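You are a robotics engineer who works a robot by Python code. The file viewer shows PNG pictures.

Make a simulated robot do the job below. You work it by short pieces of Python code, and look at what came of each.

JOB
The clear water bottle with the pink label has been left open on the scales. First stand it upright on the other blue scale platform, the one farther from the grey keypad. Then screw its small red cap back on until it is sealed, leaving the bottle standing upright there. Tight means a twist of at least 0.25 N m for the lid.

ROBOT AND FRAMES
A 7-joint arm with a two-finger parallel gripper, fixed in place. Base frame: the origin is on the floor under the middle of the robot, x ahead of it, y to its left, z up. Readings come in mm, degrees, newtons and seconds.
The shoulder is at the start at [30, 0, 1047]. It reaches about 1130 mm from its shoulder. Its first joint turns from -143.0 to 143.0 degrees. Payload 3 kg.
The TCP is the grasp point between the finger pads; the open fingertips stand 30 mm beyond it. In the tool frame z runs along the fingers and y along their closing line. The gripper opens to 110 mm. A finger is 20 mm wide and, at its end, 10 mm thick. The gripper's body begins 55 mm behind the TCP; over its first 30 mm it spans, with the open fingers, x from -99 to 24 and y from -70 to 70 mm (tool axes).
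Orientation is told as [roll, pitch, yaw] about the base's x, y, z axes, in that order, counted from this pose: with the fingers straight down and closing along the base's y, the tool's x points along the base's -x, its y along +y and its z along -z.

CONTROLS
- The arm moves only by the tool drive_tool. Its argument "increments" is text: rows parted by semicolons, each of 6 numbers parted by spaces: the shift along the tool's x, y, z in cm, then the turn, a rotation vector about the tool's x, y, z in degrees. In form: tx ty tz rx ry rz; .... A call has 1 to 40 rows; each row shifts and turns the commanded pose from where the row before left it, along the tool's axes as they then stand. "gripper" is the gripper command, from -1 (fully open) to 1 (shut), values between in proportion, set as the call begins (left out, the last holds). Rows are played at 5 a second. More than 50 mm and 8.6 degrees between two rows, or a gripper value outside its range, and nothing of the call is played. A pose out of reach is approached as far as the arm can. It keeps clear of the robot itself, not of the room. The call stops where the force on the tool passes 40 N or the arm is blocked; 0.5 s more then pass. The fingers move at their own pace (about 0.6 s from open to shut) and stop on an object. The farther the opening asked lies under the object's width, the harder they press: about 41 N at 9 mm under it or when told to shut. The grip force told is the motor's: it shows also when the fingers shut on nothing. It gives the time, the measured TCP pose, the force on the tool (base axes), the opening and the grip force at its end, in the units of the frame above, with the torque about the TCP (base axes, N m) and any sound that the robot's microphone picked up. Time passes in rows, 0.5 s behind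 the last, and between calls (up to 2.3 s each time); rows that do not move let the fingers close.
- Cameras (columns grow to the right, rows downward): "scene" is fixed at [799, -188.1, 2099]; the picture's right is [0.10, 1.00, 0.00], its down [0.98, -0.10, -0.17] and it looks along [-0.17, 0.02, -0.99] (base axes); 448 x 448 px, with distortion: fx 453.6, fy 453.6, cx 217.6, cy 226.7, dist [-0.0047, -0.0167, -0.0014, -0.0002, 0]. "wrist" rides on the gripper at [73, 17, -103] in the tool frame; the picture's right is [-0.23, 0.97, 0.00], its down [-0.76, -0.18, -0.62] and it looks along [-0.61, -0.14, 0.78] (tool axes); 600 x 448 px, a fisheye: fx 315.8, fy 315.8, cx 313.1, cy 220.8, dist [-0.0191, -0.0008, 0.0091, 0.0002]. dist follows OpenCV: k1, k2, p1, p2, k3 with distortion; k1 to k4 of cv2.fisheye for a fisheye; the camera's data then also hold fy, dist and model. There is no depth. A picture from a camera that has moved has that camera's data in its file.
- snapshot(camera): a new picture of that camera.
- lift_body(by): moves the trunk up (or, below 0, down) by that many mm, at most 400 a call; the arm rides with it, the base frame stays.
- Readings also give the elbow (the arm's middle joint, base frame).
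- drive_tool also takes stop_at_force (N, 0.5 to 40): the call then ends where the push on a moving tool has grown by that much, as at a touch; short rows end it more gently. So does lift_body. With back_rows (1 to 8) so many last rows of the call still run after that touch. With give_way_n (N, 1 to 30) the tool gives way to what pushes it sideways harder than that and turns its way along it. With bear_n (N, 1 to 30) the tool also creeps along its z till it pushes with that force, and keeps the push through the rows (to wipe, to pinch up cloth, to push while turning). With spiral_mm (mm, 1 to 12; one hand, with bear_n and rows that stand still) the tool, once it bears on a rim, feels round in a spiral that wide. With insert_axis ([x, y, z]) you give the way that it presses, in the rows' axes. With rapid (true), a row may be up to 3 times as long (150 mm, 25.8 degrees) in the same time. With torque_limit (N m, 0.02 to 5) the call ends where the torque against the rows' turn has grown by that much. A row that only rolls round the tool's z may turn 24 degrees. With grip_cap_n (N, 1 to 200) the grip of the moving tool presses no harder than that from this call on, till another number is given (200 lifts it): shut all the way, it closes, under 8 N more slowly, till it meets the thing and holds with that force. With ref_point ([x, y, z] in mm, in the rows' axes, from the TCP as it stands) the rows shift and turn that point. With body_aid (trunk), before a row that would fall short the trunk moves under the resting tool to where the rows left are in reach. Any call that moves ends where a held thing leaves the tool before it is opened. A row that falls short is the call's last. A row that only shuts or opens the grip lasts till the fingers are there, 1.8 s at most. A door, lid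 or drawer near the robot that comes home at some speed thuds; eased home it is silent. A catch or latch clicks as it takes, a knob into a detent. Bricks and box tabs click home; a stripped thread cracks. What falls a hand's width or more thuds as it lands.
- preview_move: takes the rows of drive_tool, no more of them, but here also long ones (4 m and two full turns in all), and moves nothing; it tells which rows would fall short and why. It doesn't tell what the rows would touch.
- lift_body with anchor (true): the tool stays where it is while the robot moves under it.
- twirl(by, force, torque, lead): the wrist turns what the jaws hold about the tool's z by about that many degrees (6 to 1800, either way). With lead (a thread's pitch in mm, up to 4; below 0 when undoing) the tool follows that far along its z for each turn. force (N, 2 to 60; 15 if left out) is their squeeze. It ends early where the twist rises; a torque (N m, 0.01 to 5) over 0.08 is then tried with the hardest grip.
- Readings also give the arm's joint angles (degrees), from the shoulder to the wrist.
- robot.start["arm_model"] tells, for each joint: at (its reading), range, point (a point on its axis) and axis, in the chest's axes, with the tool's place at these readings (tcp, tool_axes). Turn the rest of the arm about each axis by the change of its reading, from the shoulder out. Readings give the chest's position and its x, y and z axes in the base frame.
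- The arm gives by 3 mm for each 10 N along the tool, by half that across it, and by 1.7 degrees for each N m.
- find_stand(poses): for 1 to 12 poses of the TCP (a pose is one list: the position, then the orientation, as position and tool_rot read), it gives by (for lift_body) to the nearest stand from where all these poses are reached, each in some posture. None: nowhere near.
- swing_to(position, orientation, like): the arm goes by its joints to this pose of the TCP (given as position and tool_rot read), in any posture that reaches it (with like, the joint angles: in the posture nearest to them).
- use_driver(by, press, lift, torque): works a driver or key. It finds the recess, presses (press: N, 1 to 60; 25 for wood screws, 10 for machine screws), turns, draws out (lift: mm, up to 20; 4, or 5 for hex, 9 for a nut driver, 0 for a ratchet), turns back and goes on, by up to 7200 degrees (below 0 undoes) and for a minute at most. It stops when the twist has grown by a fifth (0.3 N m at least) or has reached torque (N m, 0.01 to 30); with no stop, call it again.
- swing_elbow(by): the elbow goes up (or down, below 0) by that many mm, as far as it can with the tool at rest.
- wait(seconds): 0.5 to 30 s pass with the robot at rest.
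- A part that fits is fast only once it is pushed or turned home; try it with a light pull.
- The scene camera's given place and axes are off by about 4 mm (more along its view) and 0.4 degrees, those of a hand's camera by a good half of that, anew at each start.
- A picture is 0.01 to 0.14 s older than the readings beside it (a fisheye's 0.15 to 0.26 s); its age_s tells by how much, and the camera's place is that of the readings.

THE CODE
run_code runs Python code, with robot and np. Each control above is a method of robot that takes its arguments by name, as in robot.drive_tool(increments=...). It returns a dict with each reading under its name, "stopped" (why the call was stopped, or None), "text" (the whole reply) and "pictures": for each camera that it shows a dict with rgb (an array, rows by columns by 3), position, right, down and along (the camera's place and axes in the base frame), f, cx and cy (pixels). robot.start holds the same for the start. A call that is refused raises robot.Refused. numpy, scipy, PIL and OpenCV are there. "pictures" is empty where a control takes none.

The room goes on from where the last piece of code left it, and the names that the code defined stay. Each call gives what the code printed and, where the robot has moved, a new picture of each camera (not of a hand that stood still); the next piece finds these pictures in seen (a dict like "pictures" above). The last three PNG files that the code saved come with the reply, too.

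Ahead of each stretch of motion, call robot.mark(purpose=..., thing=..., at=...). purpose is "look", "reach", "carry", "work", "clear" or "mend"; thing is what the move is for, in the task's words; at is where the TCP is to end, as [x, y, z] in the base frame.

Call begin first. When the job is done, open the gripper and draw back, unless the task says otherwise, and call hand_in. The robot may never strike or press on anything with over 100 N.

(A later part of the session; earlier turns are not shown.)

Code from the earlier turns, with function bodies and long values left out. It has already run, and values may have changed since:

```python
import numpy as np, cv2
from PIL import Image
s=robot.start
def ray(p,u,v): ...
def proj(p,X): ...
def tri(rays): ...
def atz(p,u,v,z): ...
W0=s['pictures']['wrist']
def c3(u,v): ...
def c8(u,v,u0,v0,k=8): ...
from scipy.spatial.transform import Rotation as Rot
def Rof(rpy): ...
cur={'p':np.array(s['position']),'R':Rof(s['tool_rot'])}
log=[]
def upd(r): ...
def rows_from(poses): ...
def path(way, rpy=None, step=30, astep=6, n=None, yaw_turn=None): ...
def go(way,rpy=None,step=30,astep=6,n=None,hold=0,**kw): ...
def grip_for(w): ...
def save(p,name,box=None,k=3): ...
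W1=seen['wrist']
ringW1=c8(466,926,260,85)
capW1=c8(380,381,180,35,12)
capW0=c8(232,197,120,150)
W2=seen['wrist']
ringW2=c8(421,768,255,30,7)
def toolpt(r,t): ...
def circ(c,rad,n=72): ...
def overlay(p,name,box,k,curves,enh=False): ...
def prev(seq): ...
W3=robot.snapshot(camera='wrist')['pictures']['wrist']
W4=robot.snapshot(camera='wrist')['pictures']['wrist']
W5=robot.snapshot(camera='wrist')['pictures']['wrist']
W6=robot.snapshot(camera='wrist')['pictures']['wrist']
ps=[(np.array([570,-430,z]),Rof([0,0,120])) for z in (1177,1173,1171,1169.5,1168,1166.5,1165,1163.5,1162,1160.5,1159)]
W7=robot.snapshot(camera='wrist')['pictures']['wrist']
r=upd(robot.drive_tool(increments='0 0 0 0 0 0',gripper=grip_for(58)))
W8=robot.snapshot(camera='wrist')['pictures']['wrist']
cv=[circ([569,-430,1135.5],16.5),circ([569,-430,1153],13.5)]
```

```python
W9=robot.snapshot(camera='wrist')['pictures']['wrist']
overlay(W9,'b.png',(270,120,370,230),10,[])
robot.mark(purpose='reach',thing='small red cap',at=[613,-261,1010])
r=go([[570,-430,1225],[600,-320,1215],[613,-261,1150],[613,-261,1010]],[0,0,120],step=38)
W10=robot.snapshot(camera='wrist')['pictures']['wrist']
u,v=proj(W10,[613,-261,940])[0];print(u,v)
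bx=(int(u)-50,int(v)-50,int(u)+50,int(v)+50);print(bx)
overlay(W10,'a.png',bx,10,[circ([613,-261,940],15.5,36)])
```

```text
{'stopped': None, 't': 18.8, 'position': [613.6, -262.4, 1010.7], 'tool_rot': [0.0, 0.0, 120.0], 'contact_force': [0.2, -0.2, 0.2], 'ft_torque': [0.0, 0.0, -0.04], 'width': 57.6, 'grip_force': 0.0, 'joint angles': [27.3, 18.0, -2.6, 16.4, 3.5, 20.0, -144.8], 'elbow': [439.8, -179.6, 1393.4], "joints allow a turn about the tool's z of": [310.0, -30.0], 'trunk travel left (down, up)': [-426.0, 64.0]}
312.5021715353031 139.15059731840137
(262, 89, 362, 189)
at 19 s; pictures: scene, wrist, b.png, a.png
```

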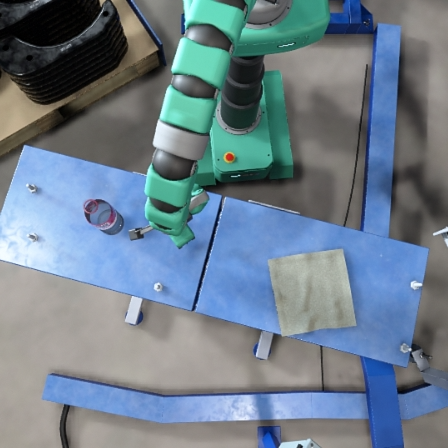

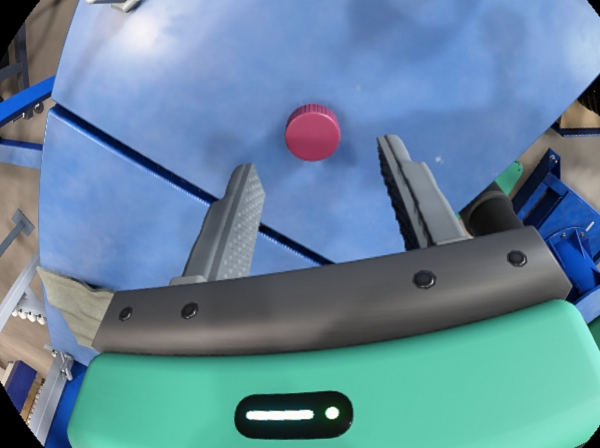

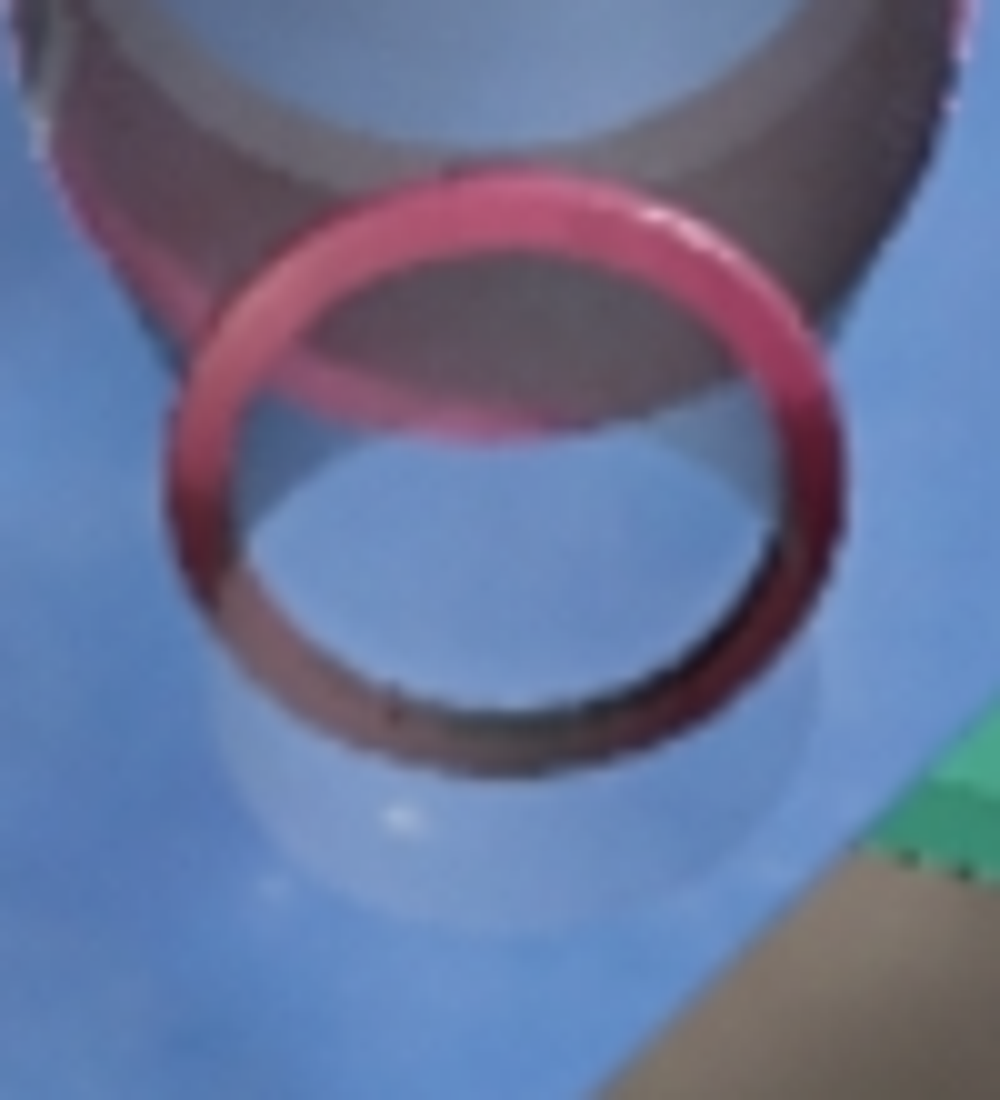

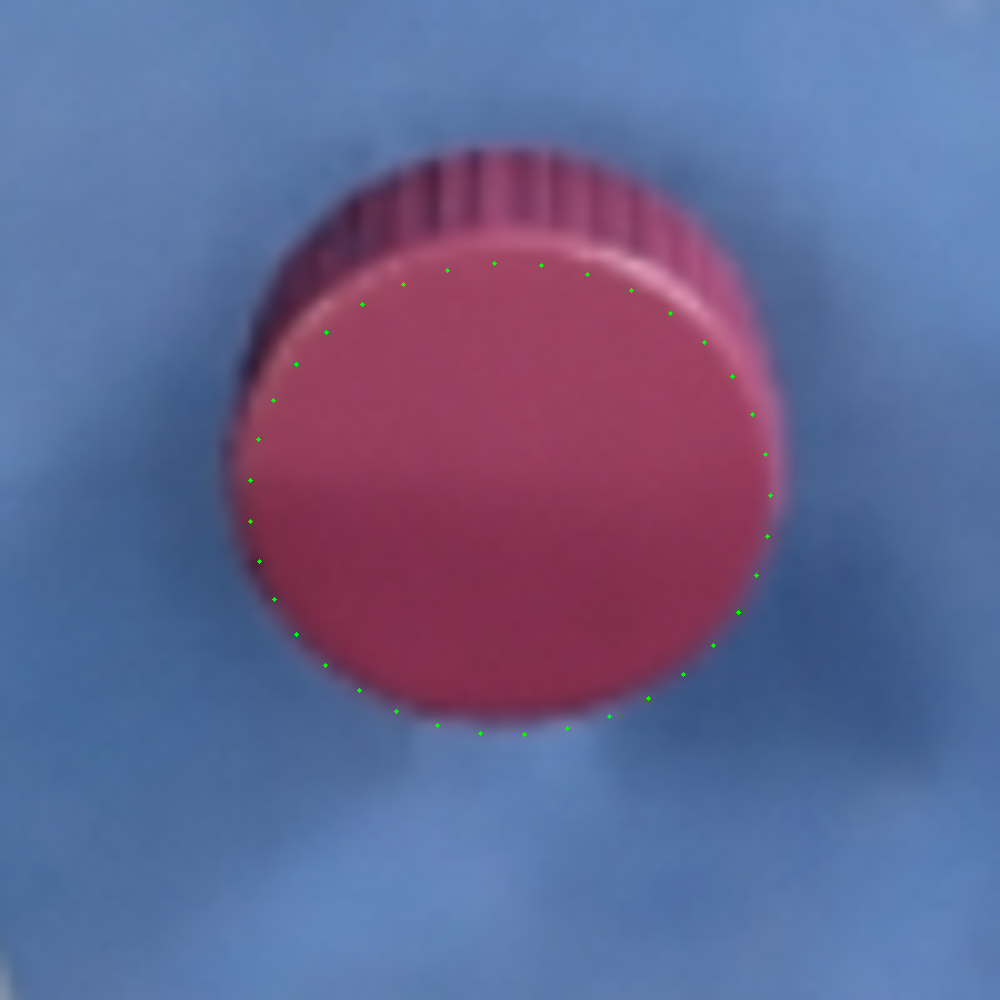

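```python
from scipy.optimize import least_squares
from scipy.ndimage import map_coordinates
def redness(im):
    im=im.astype(float); return (im[...,0]-0.5*im[...,1]-0.5*im[...,2])/(im.sum(2)/3+20)
def edge_pts(W,c,rmin,rmax,angs,f=redness):
    m=f(W['rgb']);out=[]
    for a in np.radians(angs):
        rr=np.arange(rmin,rmax,.1);x=c[0]+rr*np.cos(a);y=c[1]+rr*np.sin(a)
        v=map_coordinates(m,[y,x],order=1); hi=np.percentile(v,90);lo=v[-8:].mean();t=(hi+lo)/2
        idx=np.where(v>t)[0]
        if len(idx) and idx[-1]<len(v)-2: out.append((x[idx[-1]],y[idx[-1]]))
    return np.array(out)
def hull_dist(W,pts,C):
    # signed px distance of points to outline of projected 3D points C
    P=proj(W,C).astype(np.float32);H=cv2.convexHull(P*10)
    return np.array([cv2.pointPolygonTest(H,(float(u*10),float(v*10)),True)/10 for u,v in pts])
def cyl(c,rad,h): return np.vstack([circ(c,rad,120),circ(np.array(c)-[0,0,h],rad,120)])
capviews=[]
for W,angs in ((W0,range(0,360,15)),(W1,range(0,360,15)),(W2,range(0,200,15)),(W6,range(90,300,15)),(W10,range(0,360,6))):
    c=proj(W,[613,-261,935])[0]; R=np.linalg.norm(np.array(W['position'])-[613,-261,935]); rp=16*316/R
    e=edge_pts(W,c,rp*.5,rp*1.7,list(angs)); capviews.append((W,e)); print(len(e),c.round(1))
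def pert(W,d):
    V=dict(W);M=np.array([W['right'],W['down'],W['along']]).T
    V['position']=np.array(W['position'])+M@d[:3];M2=M@Rot.from_rotvec(np.radians(d[3:6])).as_matrix()
    V['right'],V['down'],V['along']=M2.T;return V
feat={'cap':[(W0,capW0),(W1,capW1),(W2,c3(577,42)),(W6,c8(76,793,230,30,5)),(W10,c8(505,478,262,89,10))],
'ring':[(W1,ringW1),(W2,ringW2),(W3,c8(508,388,230,100,6))],
'cloth1':[(W0,c3(767,551)),(W1,c3(1162,263)),(W2,c3(1194,112))],
'cloth2':[(W0,c3(1044,480)),(W1,c3(1526,208)),(W2,c3(1601,76))],
'cloth3':[(W0,c3(1094,702)),(W2,c3(1596,460))]}
for k,v in feat.items(): print(k,tri([ray(W,*uv) for W,uv in v]))
save(W10,'a.png',None,3);save(W6,'b.png',None,3)
```

```text
24 [150.1 173.3]
24 [211.3  66.2]
14 [192.7  12.9]
14 [246.5 189.1]
60 [312.5 135.9]
cap (array([ 613.68167931, -262.13039602,  936.9645841 ]), [2.2, 1.7, 0.6, 2.0, 0.7])
ring (array([ 730.25426774, -142.05522268, 1136.71073043]), [1.1, 0.6, 1.3])
cloth1 (array([702.16491255, -34.36780894, 933.96608304]), [1.1, 1.2, 1.2])
cloth2 (array([691.55153447, 162.56382668, 935.70327918]), [2.0, 1.2, 2.0])
cloth3 (array([890.16856478, 168.87513939, 937.5966128 ]), [2.0, 2.0])
at 19 s; pictures: a.png, b.png
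```

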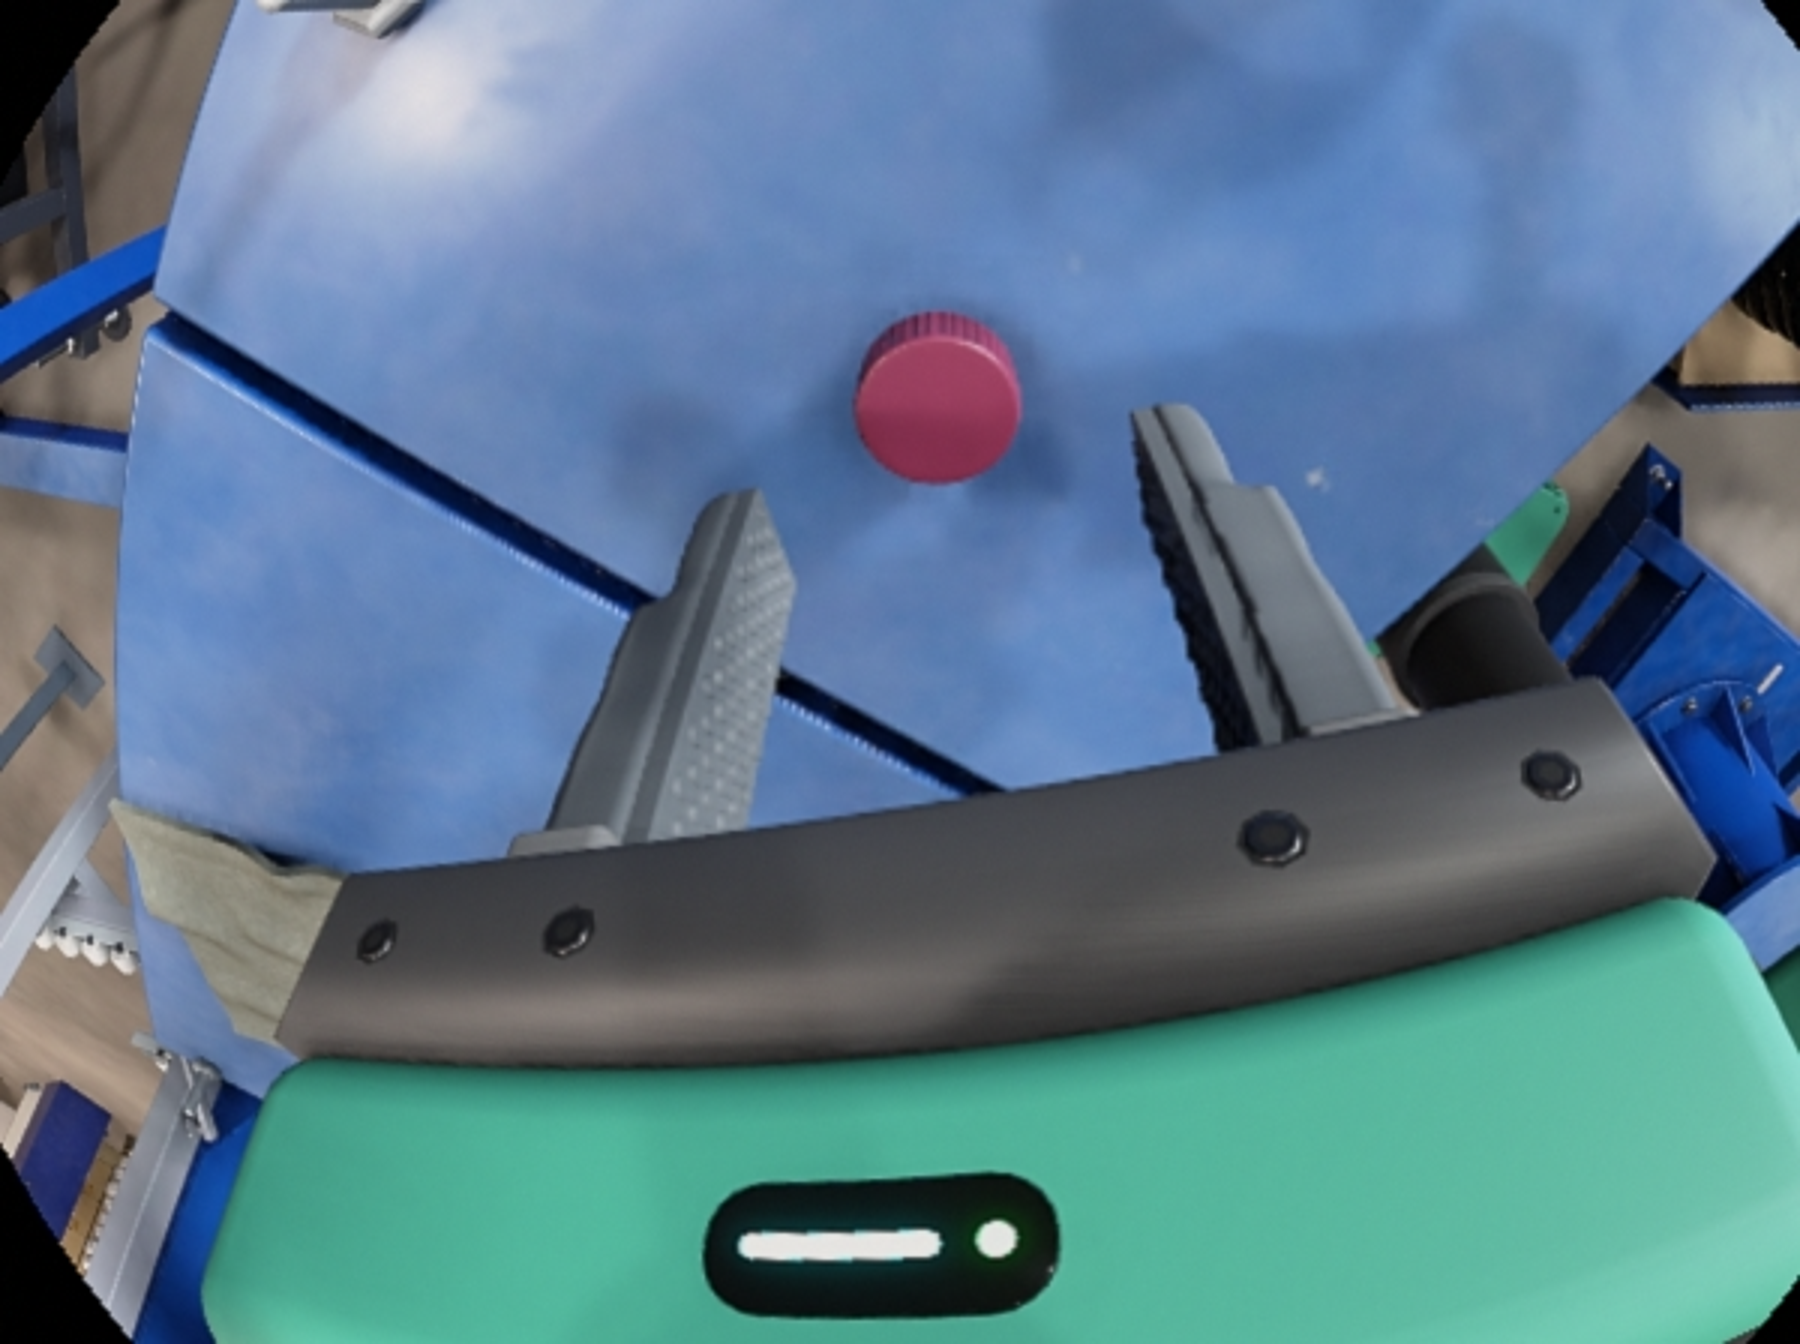

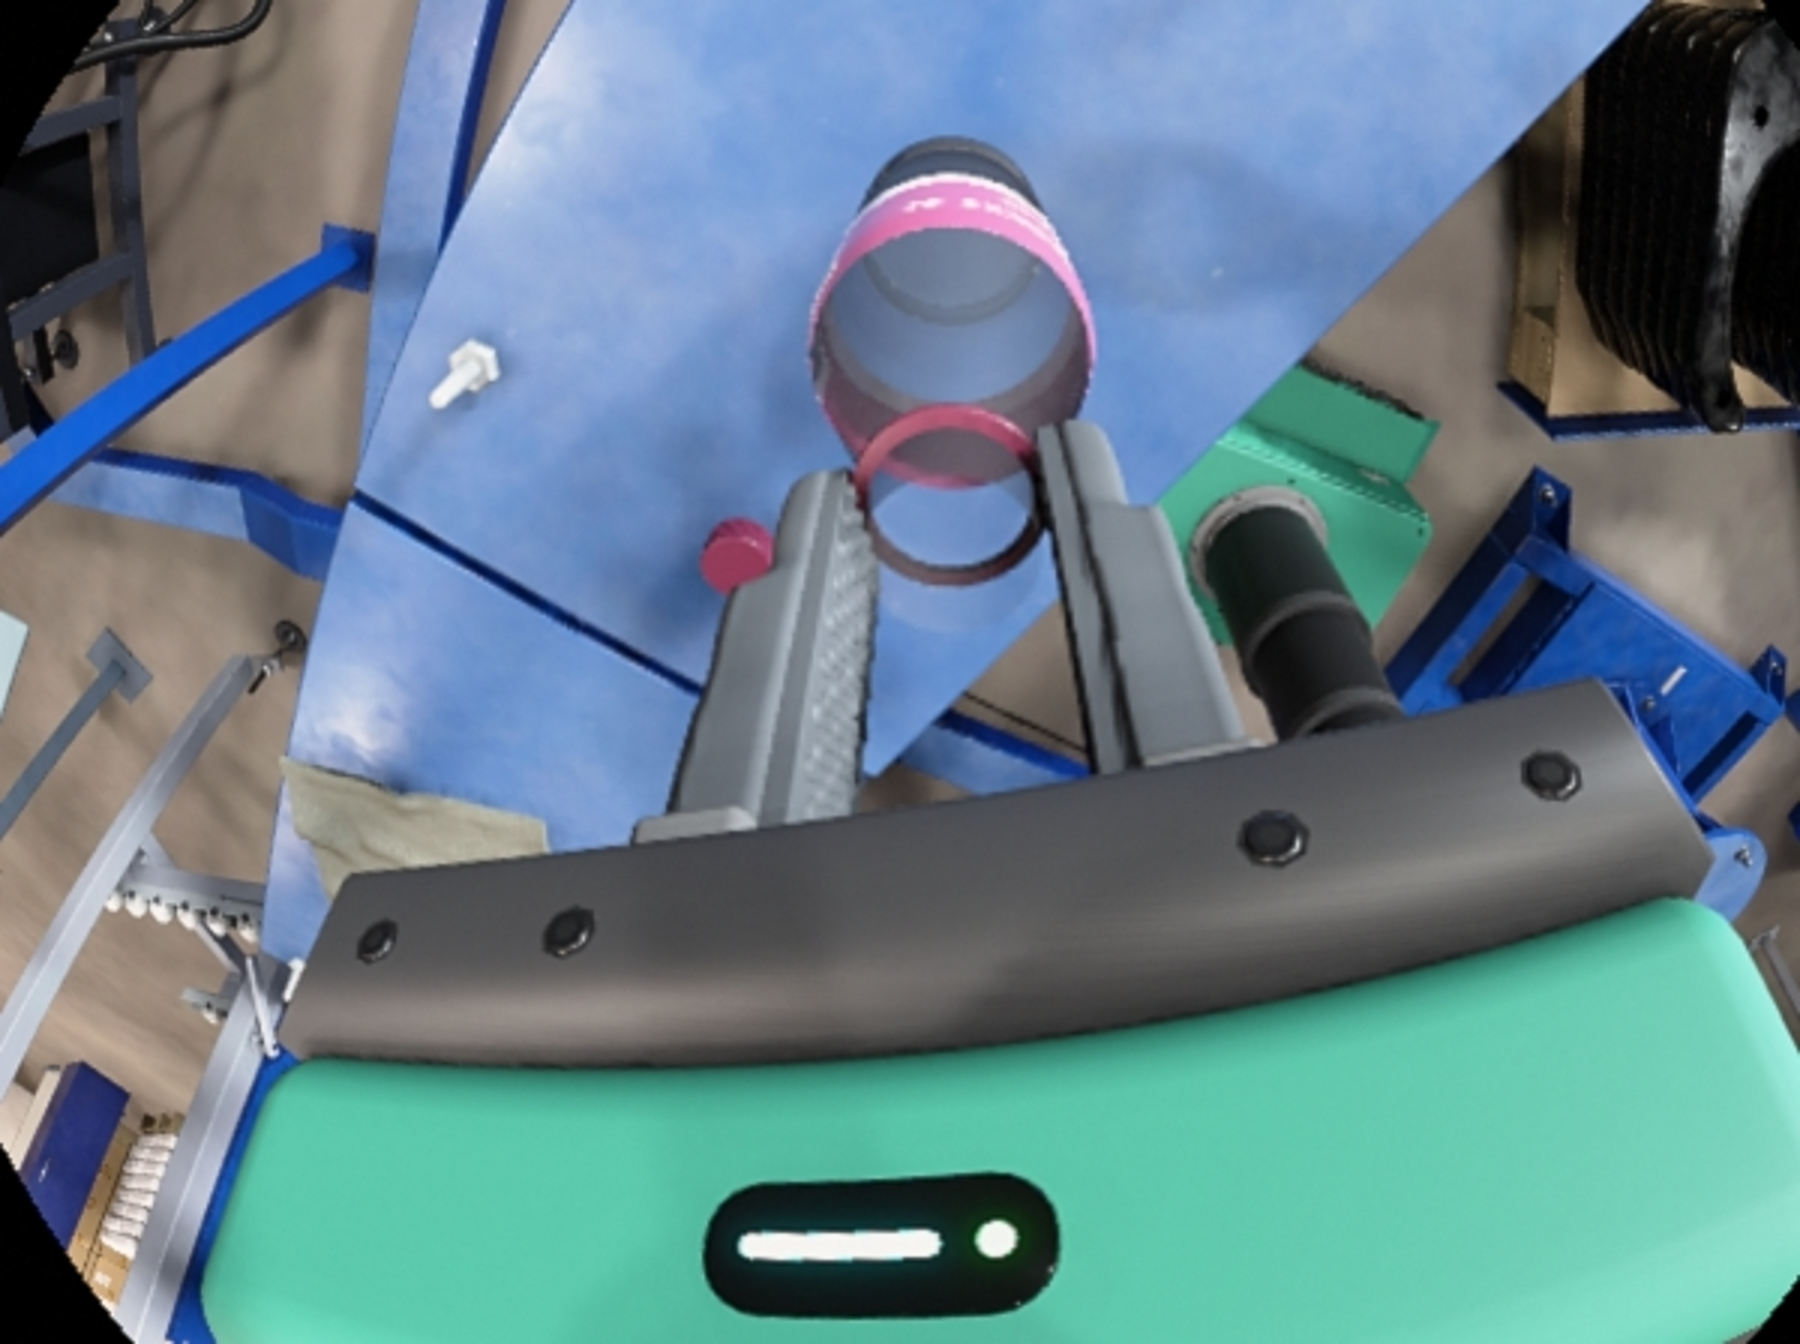

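```python
feat['L3']=[(W1,c3(797,533)),(W2,c3(766,442)),(W6,c3(356,488)),(W10,c3(155,297))]
feat['bolt']=[(W1,c3(599,498)),(W2,c3(528,394)),(W6,c3(437,402))]
feat['spot']=[(W0,c3(397,415)),(W1,c3(577,31)),(W10,c3(1316,478))]
feat['cloth4']=[(W0,c3(861,745)),(W1,c3(1222,592)),(W6,c3(282,757)),(W10,c3(110,799))]
views=[W0,W1,W2,W3,W6,W10];vid={id(W):i for i,W in enumerate(views)}
keys=list(feat)
X0=np.array([tri([ray(W,*uv) for W,uv in feat[k]])[0] for k in keys])
def res(x):
    d=x[:6];pv=x[6:6+6*len(views)].reshape(-1,6);X=x[6+6*len(views):].reshape(-1,3)
    V=[pert(pert(W,d),pv[i]) for i,W in enumerate(views)];o=[]
    for k,P in zip(keys,X):
        for W,uv in feat[k]: o+=list((proj(V[vid[id(W)]],P)[0]-uv)/.5)
    o+=list(d/np.array([2,2,2,.25,.25,.25]));o+=list((pv/np.array([.7,.7,.7,.15,.15,.15])).ravel())
    return np.array(o)
sol=least_squares(res,np.r_[np.zeros(6+6*len(views)),X0.ravel()],loss='soft_l1')
cov=np.linalg.inv(sol.jac.T@sol.jac);sd=np.sqrt(np.diag(cov))
dm=sol.x[:6];print('mount',dm.round(2),sd[:6].round(2),sol.cost)
print(sol.x[6:6+6*len(views)].reshape(-1,6).round(2))
for k,P,e in zip(keys,sol.x[6+6*len(views):].reshape(-1,3),sd[6+6*len(views):].reshape(-1,3)): print(k,P.round(1),e.round(1))
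V10=pert(W10,dm)
for z in (932,935,938):
    f=least_squares(lambda x:hull_dist(V10,capviews[-1][1],cyl([x[0],x[1],z],x[2],x[3])),[613,-262,16,14],diff_step=1e-4,x_scale=1)
    print(z,f.x.round(2),f.cost)
```

```text
mount [-1.48  1.34  0.97 -0.31 -0.07 -0.19] [1.09 1.93 2.06 0.22 0.16 0.24] 9.486759476167101
[[ 0.04 -0.05  0.17  0.03  0.07 -0.01]
 [-0.63  0.14 -0.13 -0.07 -0.11 -0.02]
 [ 0.02 -0.36 -0.64  0.11 -0.12 -0.02]
 [ 0.31  0.89  0.1  -0.07  0.03  0.01]
 [ 0.09  0.28  0.15 -0.12 -0.01  0.05]
 [-0.11 -0.57  0.33  0.04  0.08 -0.08]]
cap [ 615.7 -262.5  945.7] [0.9 1.  3. ]
ring [ 729.  -144.1 1143.8] [2.1 0.9 4.4]
cloth1 [704.8 -38.5 935.5] [1.5 1.2 3.9]
cloth2 [694.6 158.9 934.9] [2.1 1.6 3.4]
cloth3 [893.2 166.2 937.6] [2.9 2.  4. ]
L3 [ 812.5 -246.4  931.6] [1.3 1.  3.1]
bolt [ 746.5 -324.9  971.4] [1. 1. 3.]
spot [ 528.1 -268.8  931.1] [1.3 1.3 3.1]
cloth4 [899.7 -24.8 933.8] [2.1 1.5 3.3]
932 [ 613.68 -255.97   17.03   14.12] 2.4526651437861577
935 [ 614.03 -257.22   16.75   13.89] 2.4526572986842305
938 [ 614.39 -258.47   16.46   13.68] 2.4526772725192685
at 19 s; pictures: none, as the robot has not moved
```

```python
save(W0,'a.png',(185,160,235,220),16);save(W0,'b.png',(415,115,465,175),16);
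im=np.hstack([W10['rgb'][125:205,230:280],W10['rgb'][125:205,365:415]])
Image.fromarray(im).resize((1600,1280),Image.BICUBIC).save('c.png')
```

```text
at 19 s; pictures: a.png, b.png, c.png
```

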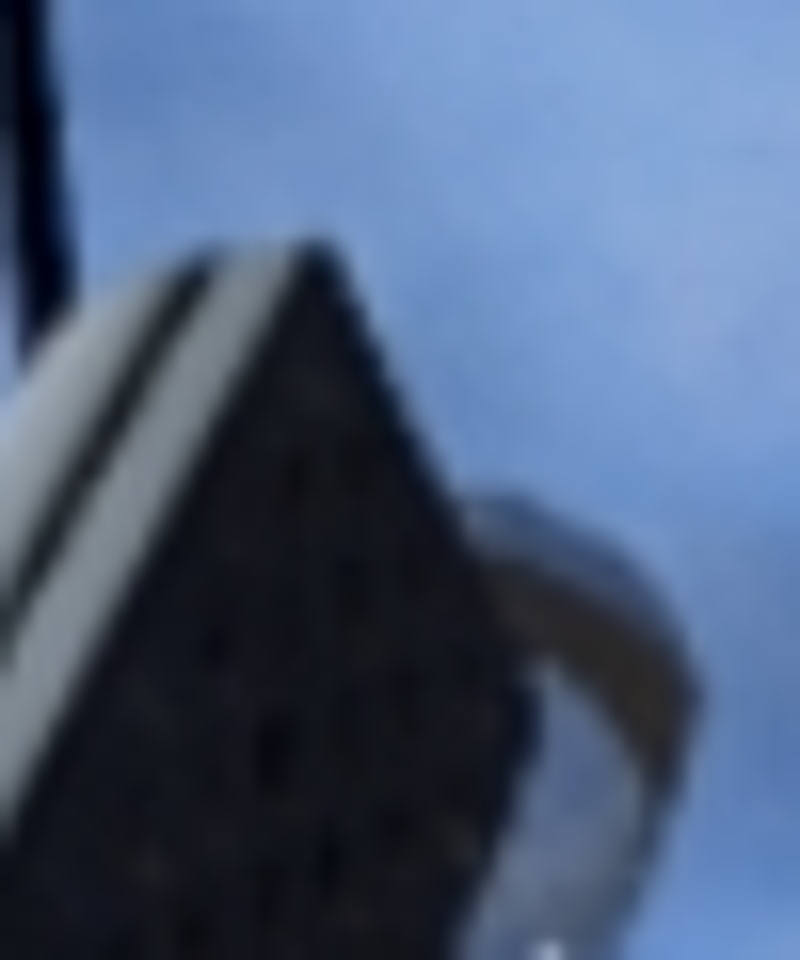

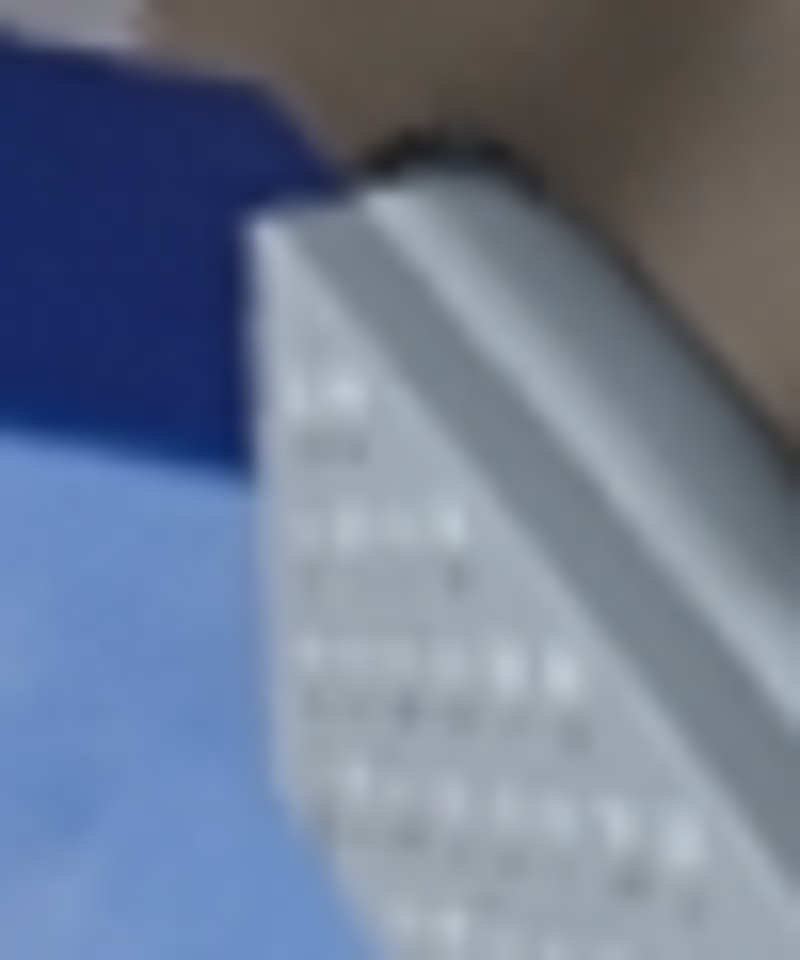

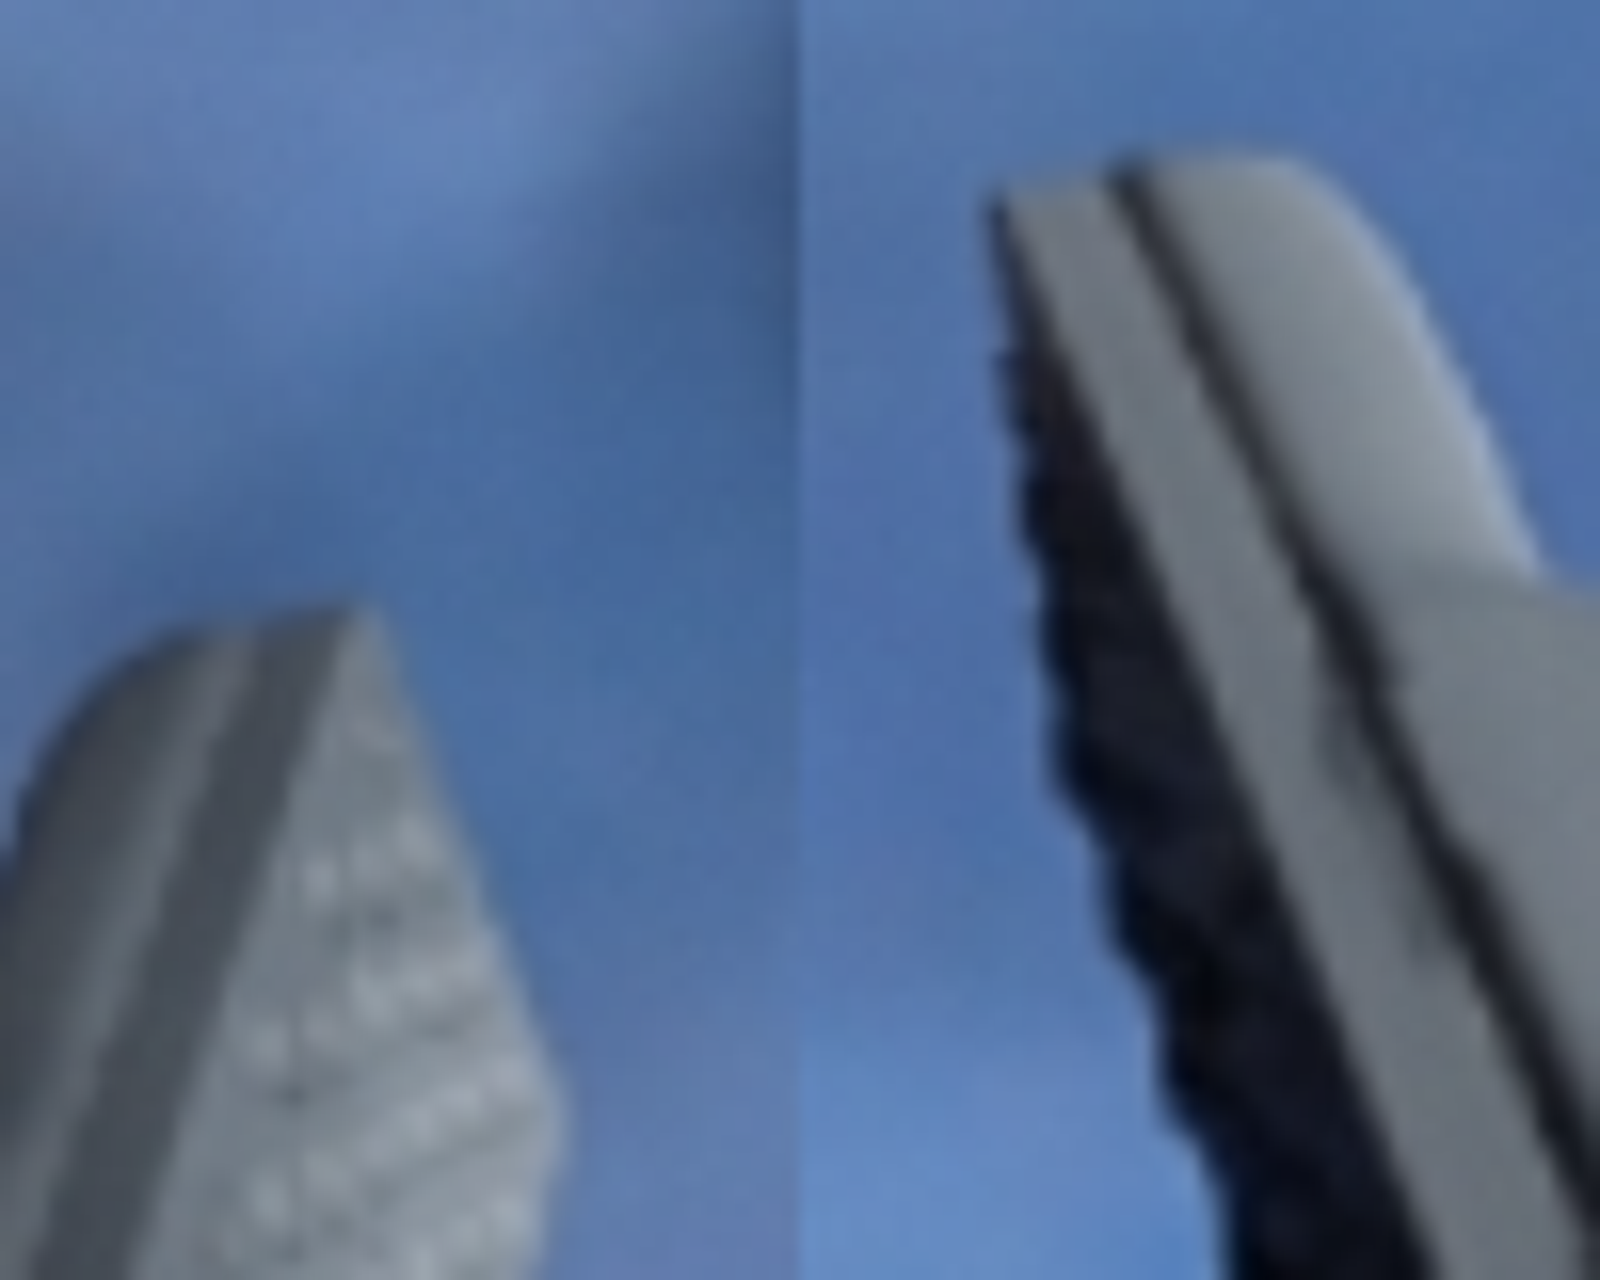

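```python
# camera in the tool frame
def toolcam(W,r):
    R=Rof(r['tool_rot']);V=dict(W)
    V['position']=R.T@(np.array(W['position'])-np.array(r['position']))
    for k in('right','down','along'):V[k]=R.T@np.array(W[k])
    return V
for W,r in ((W0,s),(W1,log[0]),(W2,log[1]),(W10,log[-1])):
    T=toolcam(W,r);print(T['position'].round(2),T['along'].round(4),T['right'].round(4))
TC=toolcam(W0,s)
fobs=[(110.1,1,-1,c8(322,236,185,160,16)),(110.1,-1,-1,c8(545,690,185,160,16)),(110.1,1,1,c8(248,215,415,115,16)),(110.1,-1,1,c8(278,795,415,115,16)),
(57.6,1,-1,c8(365,598,230,125,16)),(57.6,-1,-1,c8(570,1110,230,125,16)),(57.6,1,1,c8(988-800,195,365,125,16)),(57.6,-1,1,c8(1052-800,770,365,125,16)),
(70,1,-1,c3(723,499)),(70,-1,-1,c3(760,590)),(70,1,1,c3(1172,405)),(70,-1,1,c3(1180,505))]
def res2(x):
    hx,dy,tz=x[-3:];T=pert(TC,x[:6]);o=[]
    for w,sx,sy,uv in fobs: o+=list((proj(T,[sx*hx,sy*(w/2+dy),tz])[0]-uv)/.5)
    return np.r_[res(x[:-3]),o,(hx-9.5)/1,dy/1,(tz-30)/.7]
sol2=least_squares(res2,np.r_[sol.x,10,0,30],loss='soft_l1')
sd=np.sqrt(np.diag(np.linalg.inv(sol2.jac.T@sol2.jac)))
dm=sol2.x[:6];print('mount',dm.round(2),sd[:6].round(2),sol2.cost,sol2.x[-3:].round(2));print((res2(sol2.x)[-27:]*.5).round(1))
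for k,P,e in zip(keys,sol2.x[6+6*len(views):-3].reshape(-1,3),sd[6+6*len(views):-3].reshape(-1,3)): print(k,P.round(1),e.round(1))
print(pert(TC,dm)['position'])
```

```text
[  74.37   15.83 -103.6 ] [-0.6078 -0.143   0.7812] [-0.2275  0.9738  0.0011]
[  71.97   16.43 -102.7 ] [-0.6053 -0.1418  0.7833] [-2.283e-01  9.736e-01 -2.000e-04]
[  72.55   15.23 -102.17] [-0.6074 -0.1413  0.7817] [-0.2276  0.9738 -0.001 ]
[  72.23   17.69 -103.  ] [-0.6049 -0.1429  0.7834] [-0.2287  0.9735  0.001 ]
mount [ 0.09  1.73  2.69 -0.13 -0.15 -0.21] [0.42 0.62 1.17 0.17 0.14 0.13] 22.741546800355017 [ 9.51  0.95 29.95]
[ 0.1 -0.2  0.2  1.   0.2  0.4 -0.2 -1.   0.1  0.2 -0.7  0.1 -0.1  0.1
  0.7 -0.9 -0.  -1.   0.2 -0.  -1.1  0.   0.2  1.6  0.   0.5 -0. ]
cap [ 614.9 -262.1  944.1] [0.8 0.9 1.8]
ring [ 730.1 -143.3 1141.6] [2.  0.7 3.8]
cloth1 [704.5 -37.9 934. ] [1.3 1.1 3. ]
cloth2 [694.5 159.4 933.4] [1.6 1.5 2.5]
cloth3 [893.  166.4 935.2] [2.6 1.9 3.2]
L3 [ 812.  -245.8  930.1] [1.3 1.  2.1]
bolt [ 746.  -324.3  970. ] [1.  1.  1.8]
spot [ 527.5 -268.4  929.6] [1.1 1.  2. ]
cloth4 [898.9 -24.6 932.3] [1.8 1.4 2.4]
[  71.40037547   15.22548018 -102.57986055]
at 19 s; pictures: none, as the robot has not moved
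```

```python
pairsWR=[(W0,s),(W1,log[0]),(W2,log[1]),(W3,log[2]),(W4,log[3]),(W5,log[4]),(W6,log[5]),(W7,log[6]),(W8,log[7]),(W10,log[8])]
Ts=[toolcam(W,r) for W,r in pairsWR]
TC=dict(W0);TC['position']=np.mean([T['position'] for T in Ts],0)
M=Rot.from_matrix(np.array([np.array([T['right'],T['down'],T['along']]).T for T in Ts])).mean().as_matrix()
TC['right'],TC['down'],TC['along']=M.T
print(TC['position'],np.std([T['position'] for T in Ts],0),M.T.round(4))
sol2=least_squares(res2,sol2.x,loss='soft_l1')
dm=sol2.x[:6];print('mount',dm.round(2),sol2.cost,sol2.x[-3:].round(2))
for k,P in zip(keys,sol2.x[6+6*len(views):-3].reshape(-1,3)): print(k,P.round(1))
TT=pert(TC,dm)
def fitcyl(e,x0,fix):
    # fit in tool frame: centre x,y, top z, radius, height ; fix = dict index->value
    free=[i for i in range(5) if i not in fix]
    def full(x):
        v=np.zeros(5);v[free]=x
        for i,a in fix.items():v[i]=a
        return v
    def f(x):
        v=full(x);return hull_dist(TT,e,cyl(v[:3],v[3],-v[4]))
    def J(x): return np.array([(f(x+.05*d)-f(x-.05*d))/.1 for d in np.eye(len(x))]).T
    o=least_squares(f,np.array(x0,float)[free],jac=J,loss='soft_l1',f_scale=.4);return full(o.x).round(2),round(float(np.sqrt(np.mean(o.fun**2))),2)
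for z in (64,66,68): print(fitcyl(capviews[-1][1],[0,0,z,16,14],{2:z}))
```

```text
[  73.40345757   16.29894911 -102.78753926] [1.16417526 1.13463272 0.76010049] [[-2.277e-01  9.737e-01  1.000e-04]
 [-7.618e-01 -1.780e-01 -6.228e-01]
 [-6.064e-01 -1.419e-01  7.824e-01]]
mount [-0.82  1.6   1.85 -0.21 -0.11 -0.23] 21.253793662655482 [ 9.49  0.87 29.97]
cap [ 615.3 -262.4  945.1]
ring [ 729.5 -143.8 1142.8]
cloth1 [704.6 -38.3 934.8]
cloth2 [694.3 159.  934.3]
cloth3 [892.8 166.2 936.5]
L3 [ 812.2 -246.   931.1]
bolt [ 746.3 -324.6  970.9]
spot [ 528.  -268.7  930.6]
cloth4 [899.1 -24.7 933.3]
(array([ 1.27, -2.5 , 64.  , 15.61, 12.87]), 0.29)
(array([ 0.42, -2.71, 66.  , 15.79, 13.03]), 0.29)
(array([-0.42, -2.92, 68.  , 15.98, 13.18]), 0.29)
at 19 s; pictures: none, as the robot has not moved
```

```python
robot.mark(purpose='reach',thing='small red cap',at=[615.5,-262,963.5])
inc='0.02 -0.09 0.9 0 0 0; 0.02 -0.09 1.2 0 0 0; 0.02 -0.08 1.2 0 0 0; 0 0 0.8 0 0 0; 0 0 0.4 0 0 0; 0 0 0.15 0 0 0'
r=upd(robot.drive_tool(increments=inc,gripper=grip_for(46),stop_at_force=5))
W11=robot.snapshot(camera='wrist')['pictures']['wrist']
c=proj(TT,[0,0,24])[0];e=edge_pts(W11,c,20,50,list(range(0,360,5)))
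print(fitcyl(e,[0,0,19,15.8,13],{3:15.8}))
for z in (17,19,21): print(fitcyl(e,[0,0,z,16,14],{2:z}))
T=dict(TT);T['rgb']=W11['rgb']
v,_=fitcyl(e,[0,0,19,15.8,13],{3:15.8})
overlay(T,'a.png',(240,110,400,240),7,[circ(v[:3],v[3]),circ(v[:3]+[0,0,v[4]],v[3])])
```

```text
{'stopped': None, 't': 21.0, 'position': [614.9, -261.0, 962.9], 'tool_rot': [0.2, 0.0, 120.0], 'contact_force': [1.2, -0.1, -0.5], 'ft_torque': [-0.02, -0.02, -0.01], 'width': 45.5, 'grip_force': 0.1, 'joint angles': [27.0, 19.5, -2.6, 16.5, 3.2, 18.5, -144.4], 'elbow': [451.2, -185.6, 1365.0], "joints allow a turn about the tool's z of": [310.0, -30.0], 'trunk travel left (down, up)': [-426.0, 64.0]}
(array([ 0.46,  0.13, 21.26, 15.8 , 13.8 ]), 0.5)
(array([ 2.89,  0.64, 17.  , 15.26, 13.33]), 0.5)
(array([ 1.75,  0.4 , 19.  , 15.51, 13.55]), 0.5)
(array([ 0.6 ,  0.16, 21.  , 15.77, 13.77]), 0.5)
at 21 s; pictures: scene, wrist, a.png
```

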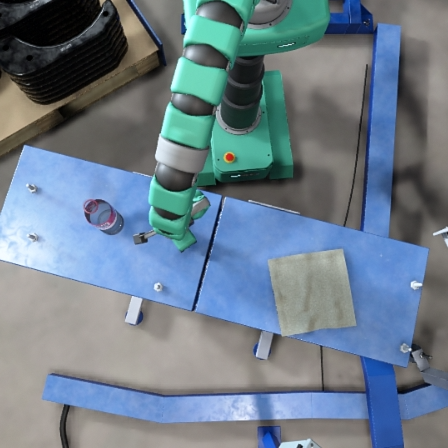

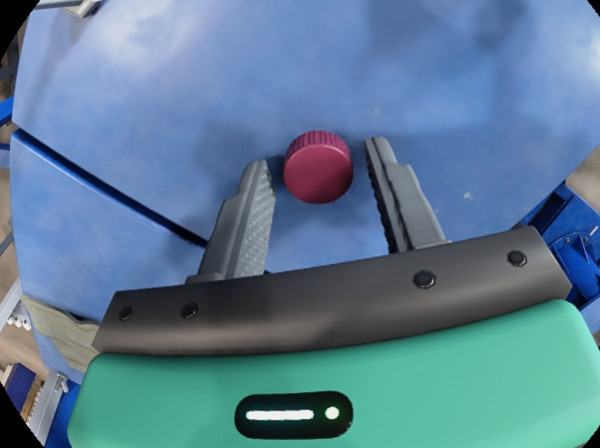

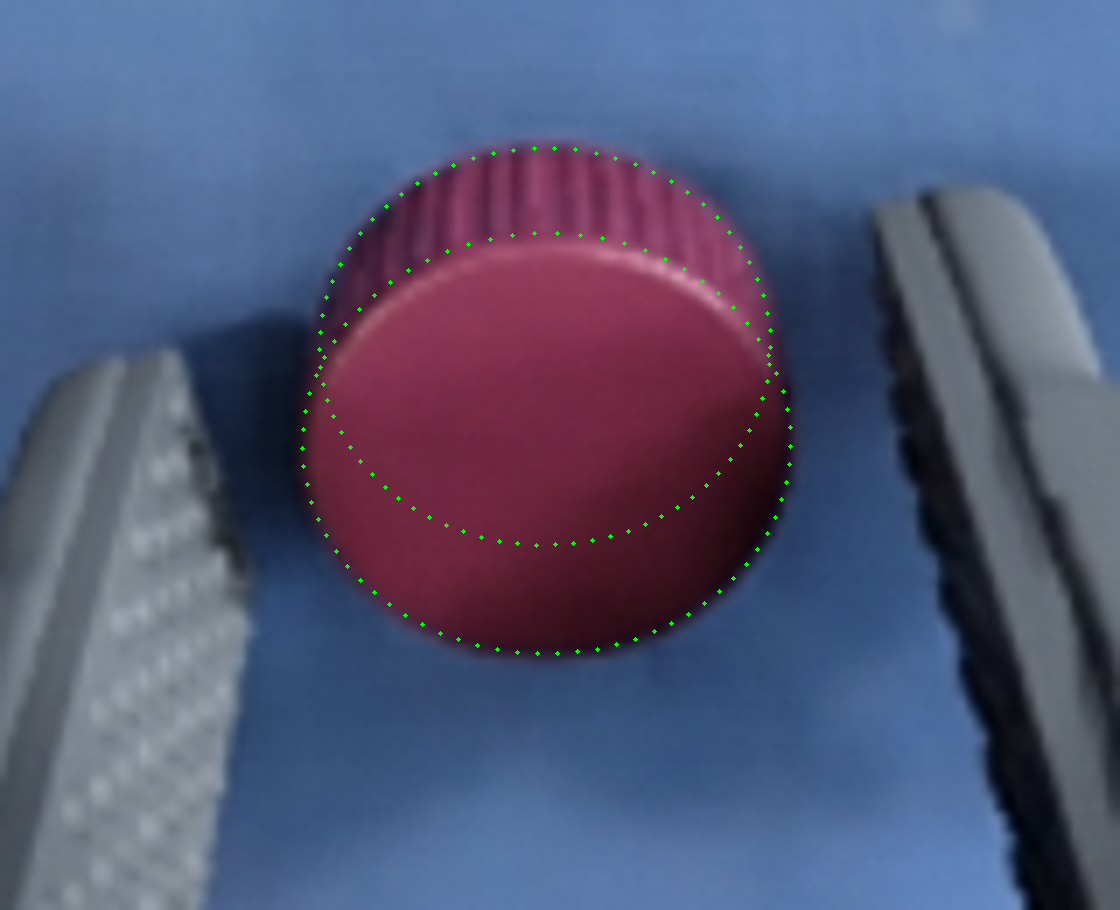

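```python
save(W11,'a.png',(0,100,60,160),14);save(W11,'b.png',(440,170,500,230),14);save(W10,'c.png',(22,70,82,130),14)
```

```text
at 21 s; pictures: a.png, b.png, c.png
```

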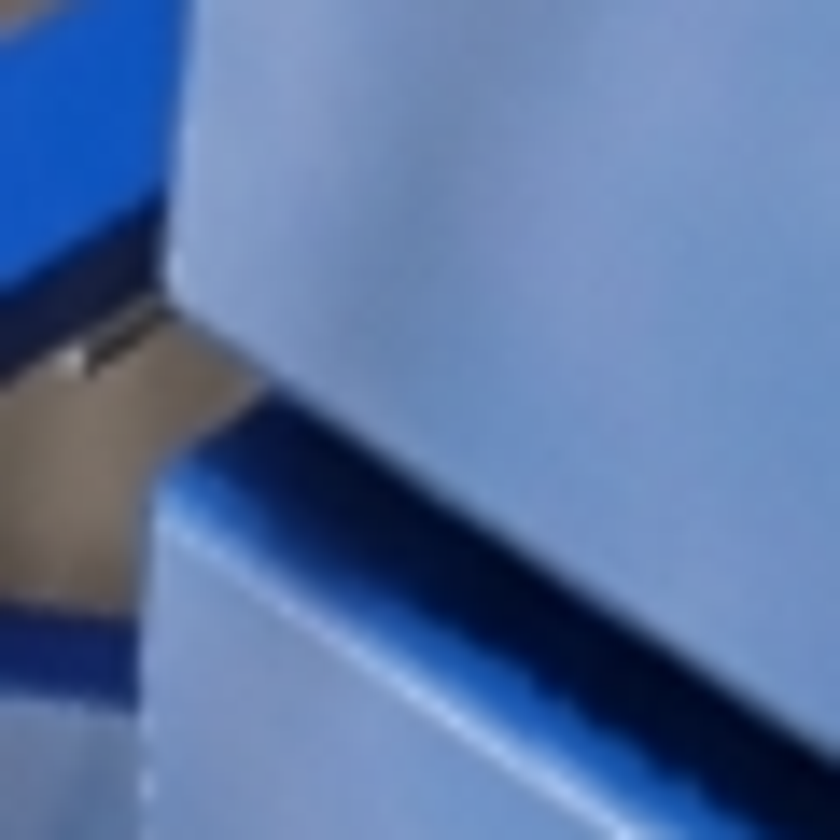

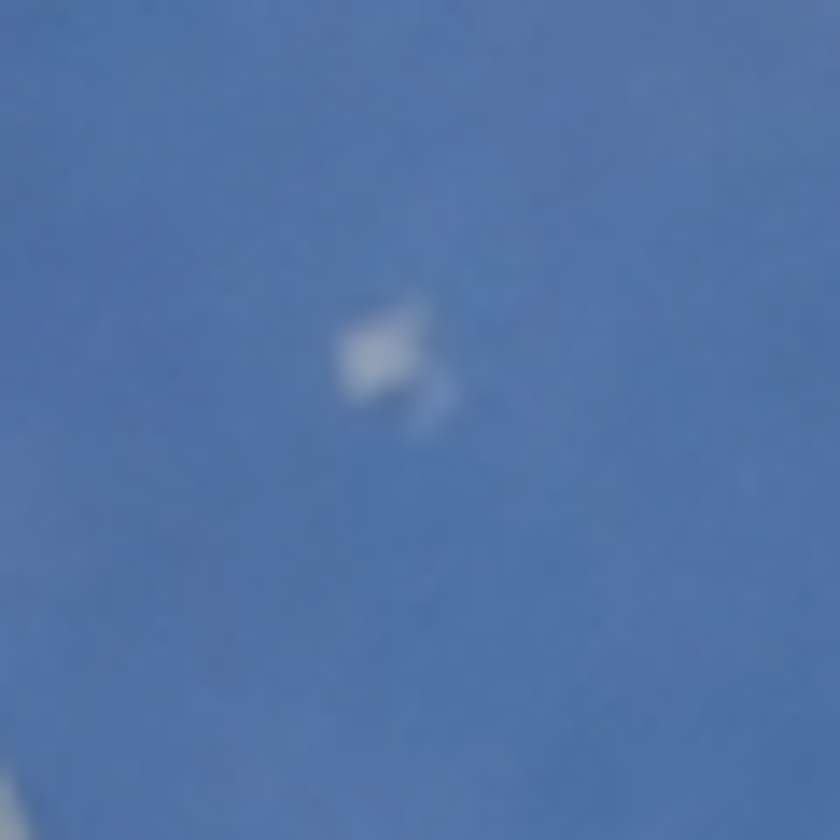

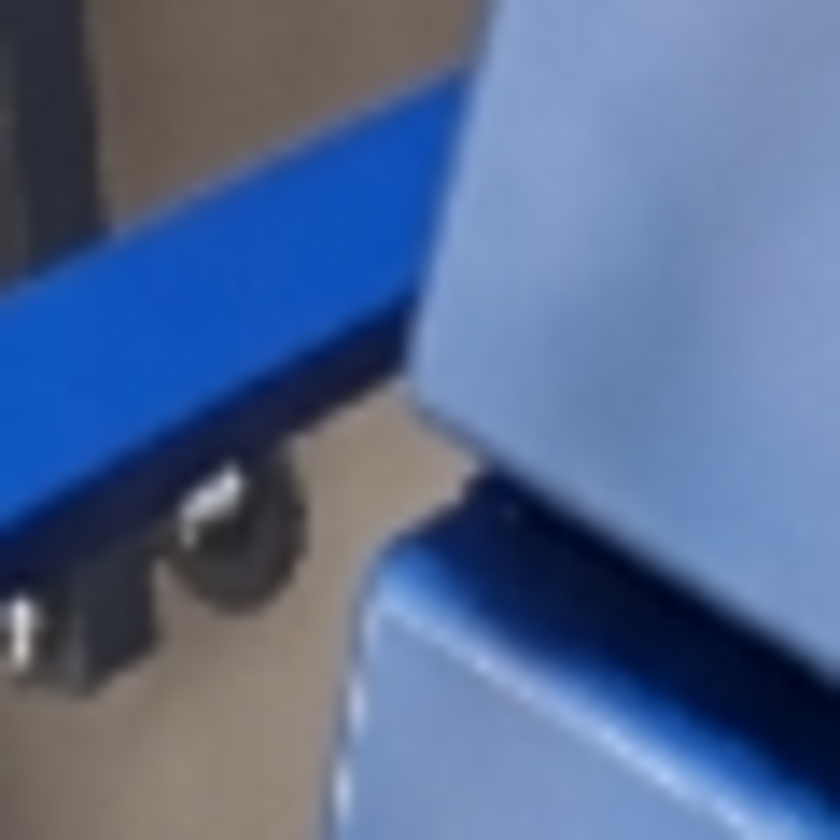

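```python
feat['L3'][-1]=(W10,c8(405,395,22,70,14));feat['L3'].append((W11,c8(162,298,0,100,14)))
feat['spot'].append((W11,c8(378,356,440,170,14)))
feat['cap'].append((W11,c8(546,447,240,110,7)))
views=[W0,W1,W2,W3,W6,W10,W11];vid={id(W):i for i,W in enumerate(views)}
x0=np.r_[sol2.x[:42],np.zeros(6),sol2.x[42:]]
sol3=least_squares(res2,x0,loss='soft_l1');n=6+6*len(views)
dm=sol3.x[:6];TT=pert(TC,dm);print(dm.round(2),sol3.cost)
V=pert(pert(W11,dm),sol3.x[n-6:n]);M=np.array([V['right'],V['down'],V['along']]);Mt=np.array([TT['right'],TT['down'],TT['along']]).T
for k,P in zip(keys,sol3.x[n:-3].reshape(-1,3)): print(k,P.round(1),(TT['position']+Mt@M@(P-V['position'])).round(1))
```

```text
[-0.83  1.57  2.01 -0.22 -0.1  -0.22] 23.67375699848242
cap [ 615.7 -262.8  944. ] [ 1.6  0.3 20.1]
ring [ 729.9 -143.9 1142.3] [ -44.4 -158.  -178.2]
cloth1 [705.2 -38.3 933.8] [-147.9 -189.7   30.4]
cloth2 [694.9 159.3 933.3] [-323.9 -279.8   31.1]
cloth3 [893.8 166.6 935.6] [-230.6 -455.6   28.5]
L3 [ 813.2 -246.9  929.9] [  86.8 -178.7   33.9]
bolt [ 746.8 -325.1  970.1] [121.2 -81.9  -6.2]
spot [ 528.4 -268.9  929.4] [-36.9  78.8  34.9]
cloth4 [900.1 -24.6 931.9] [ -62.  -365.2   32. ]
at 21 s; pictures: none, as the robot has not moved
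```

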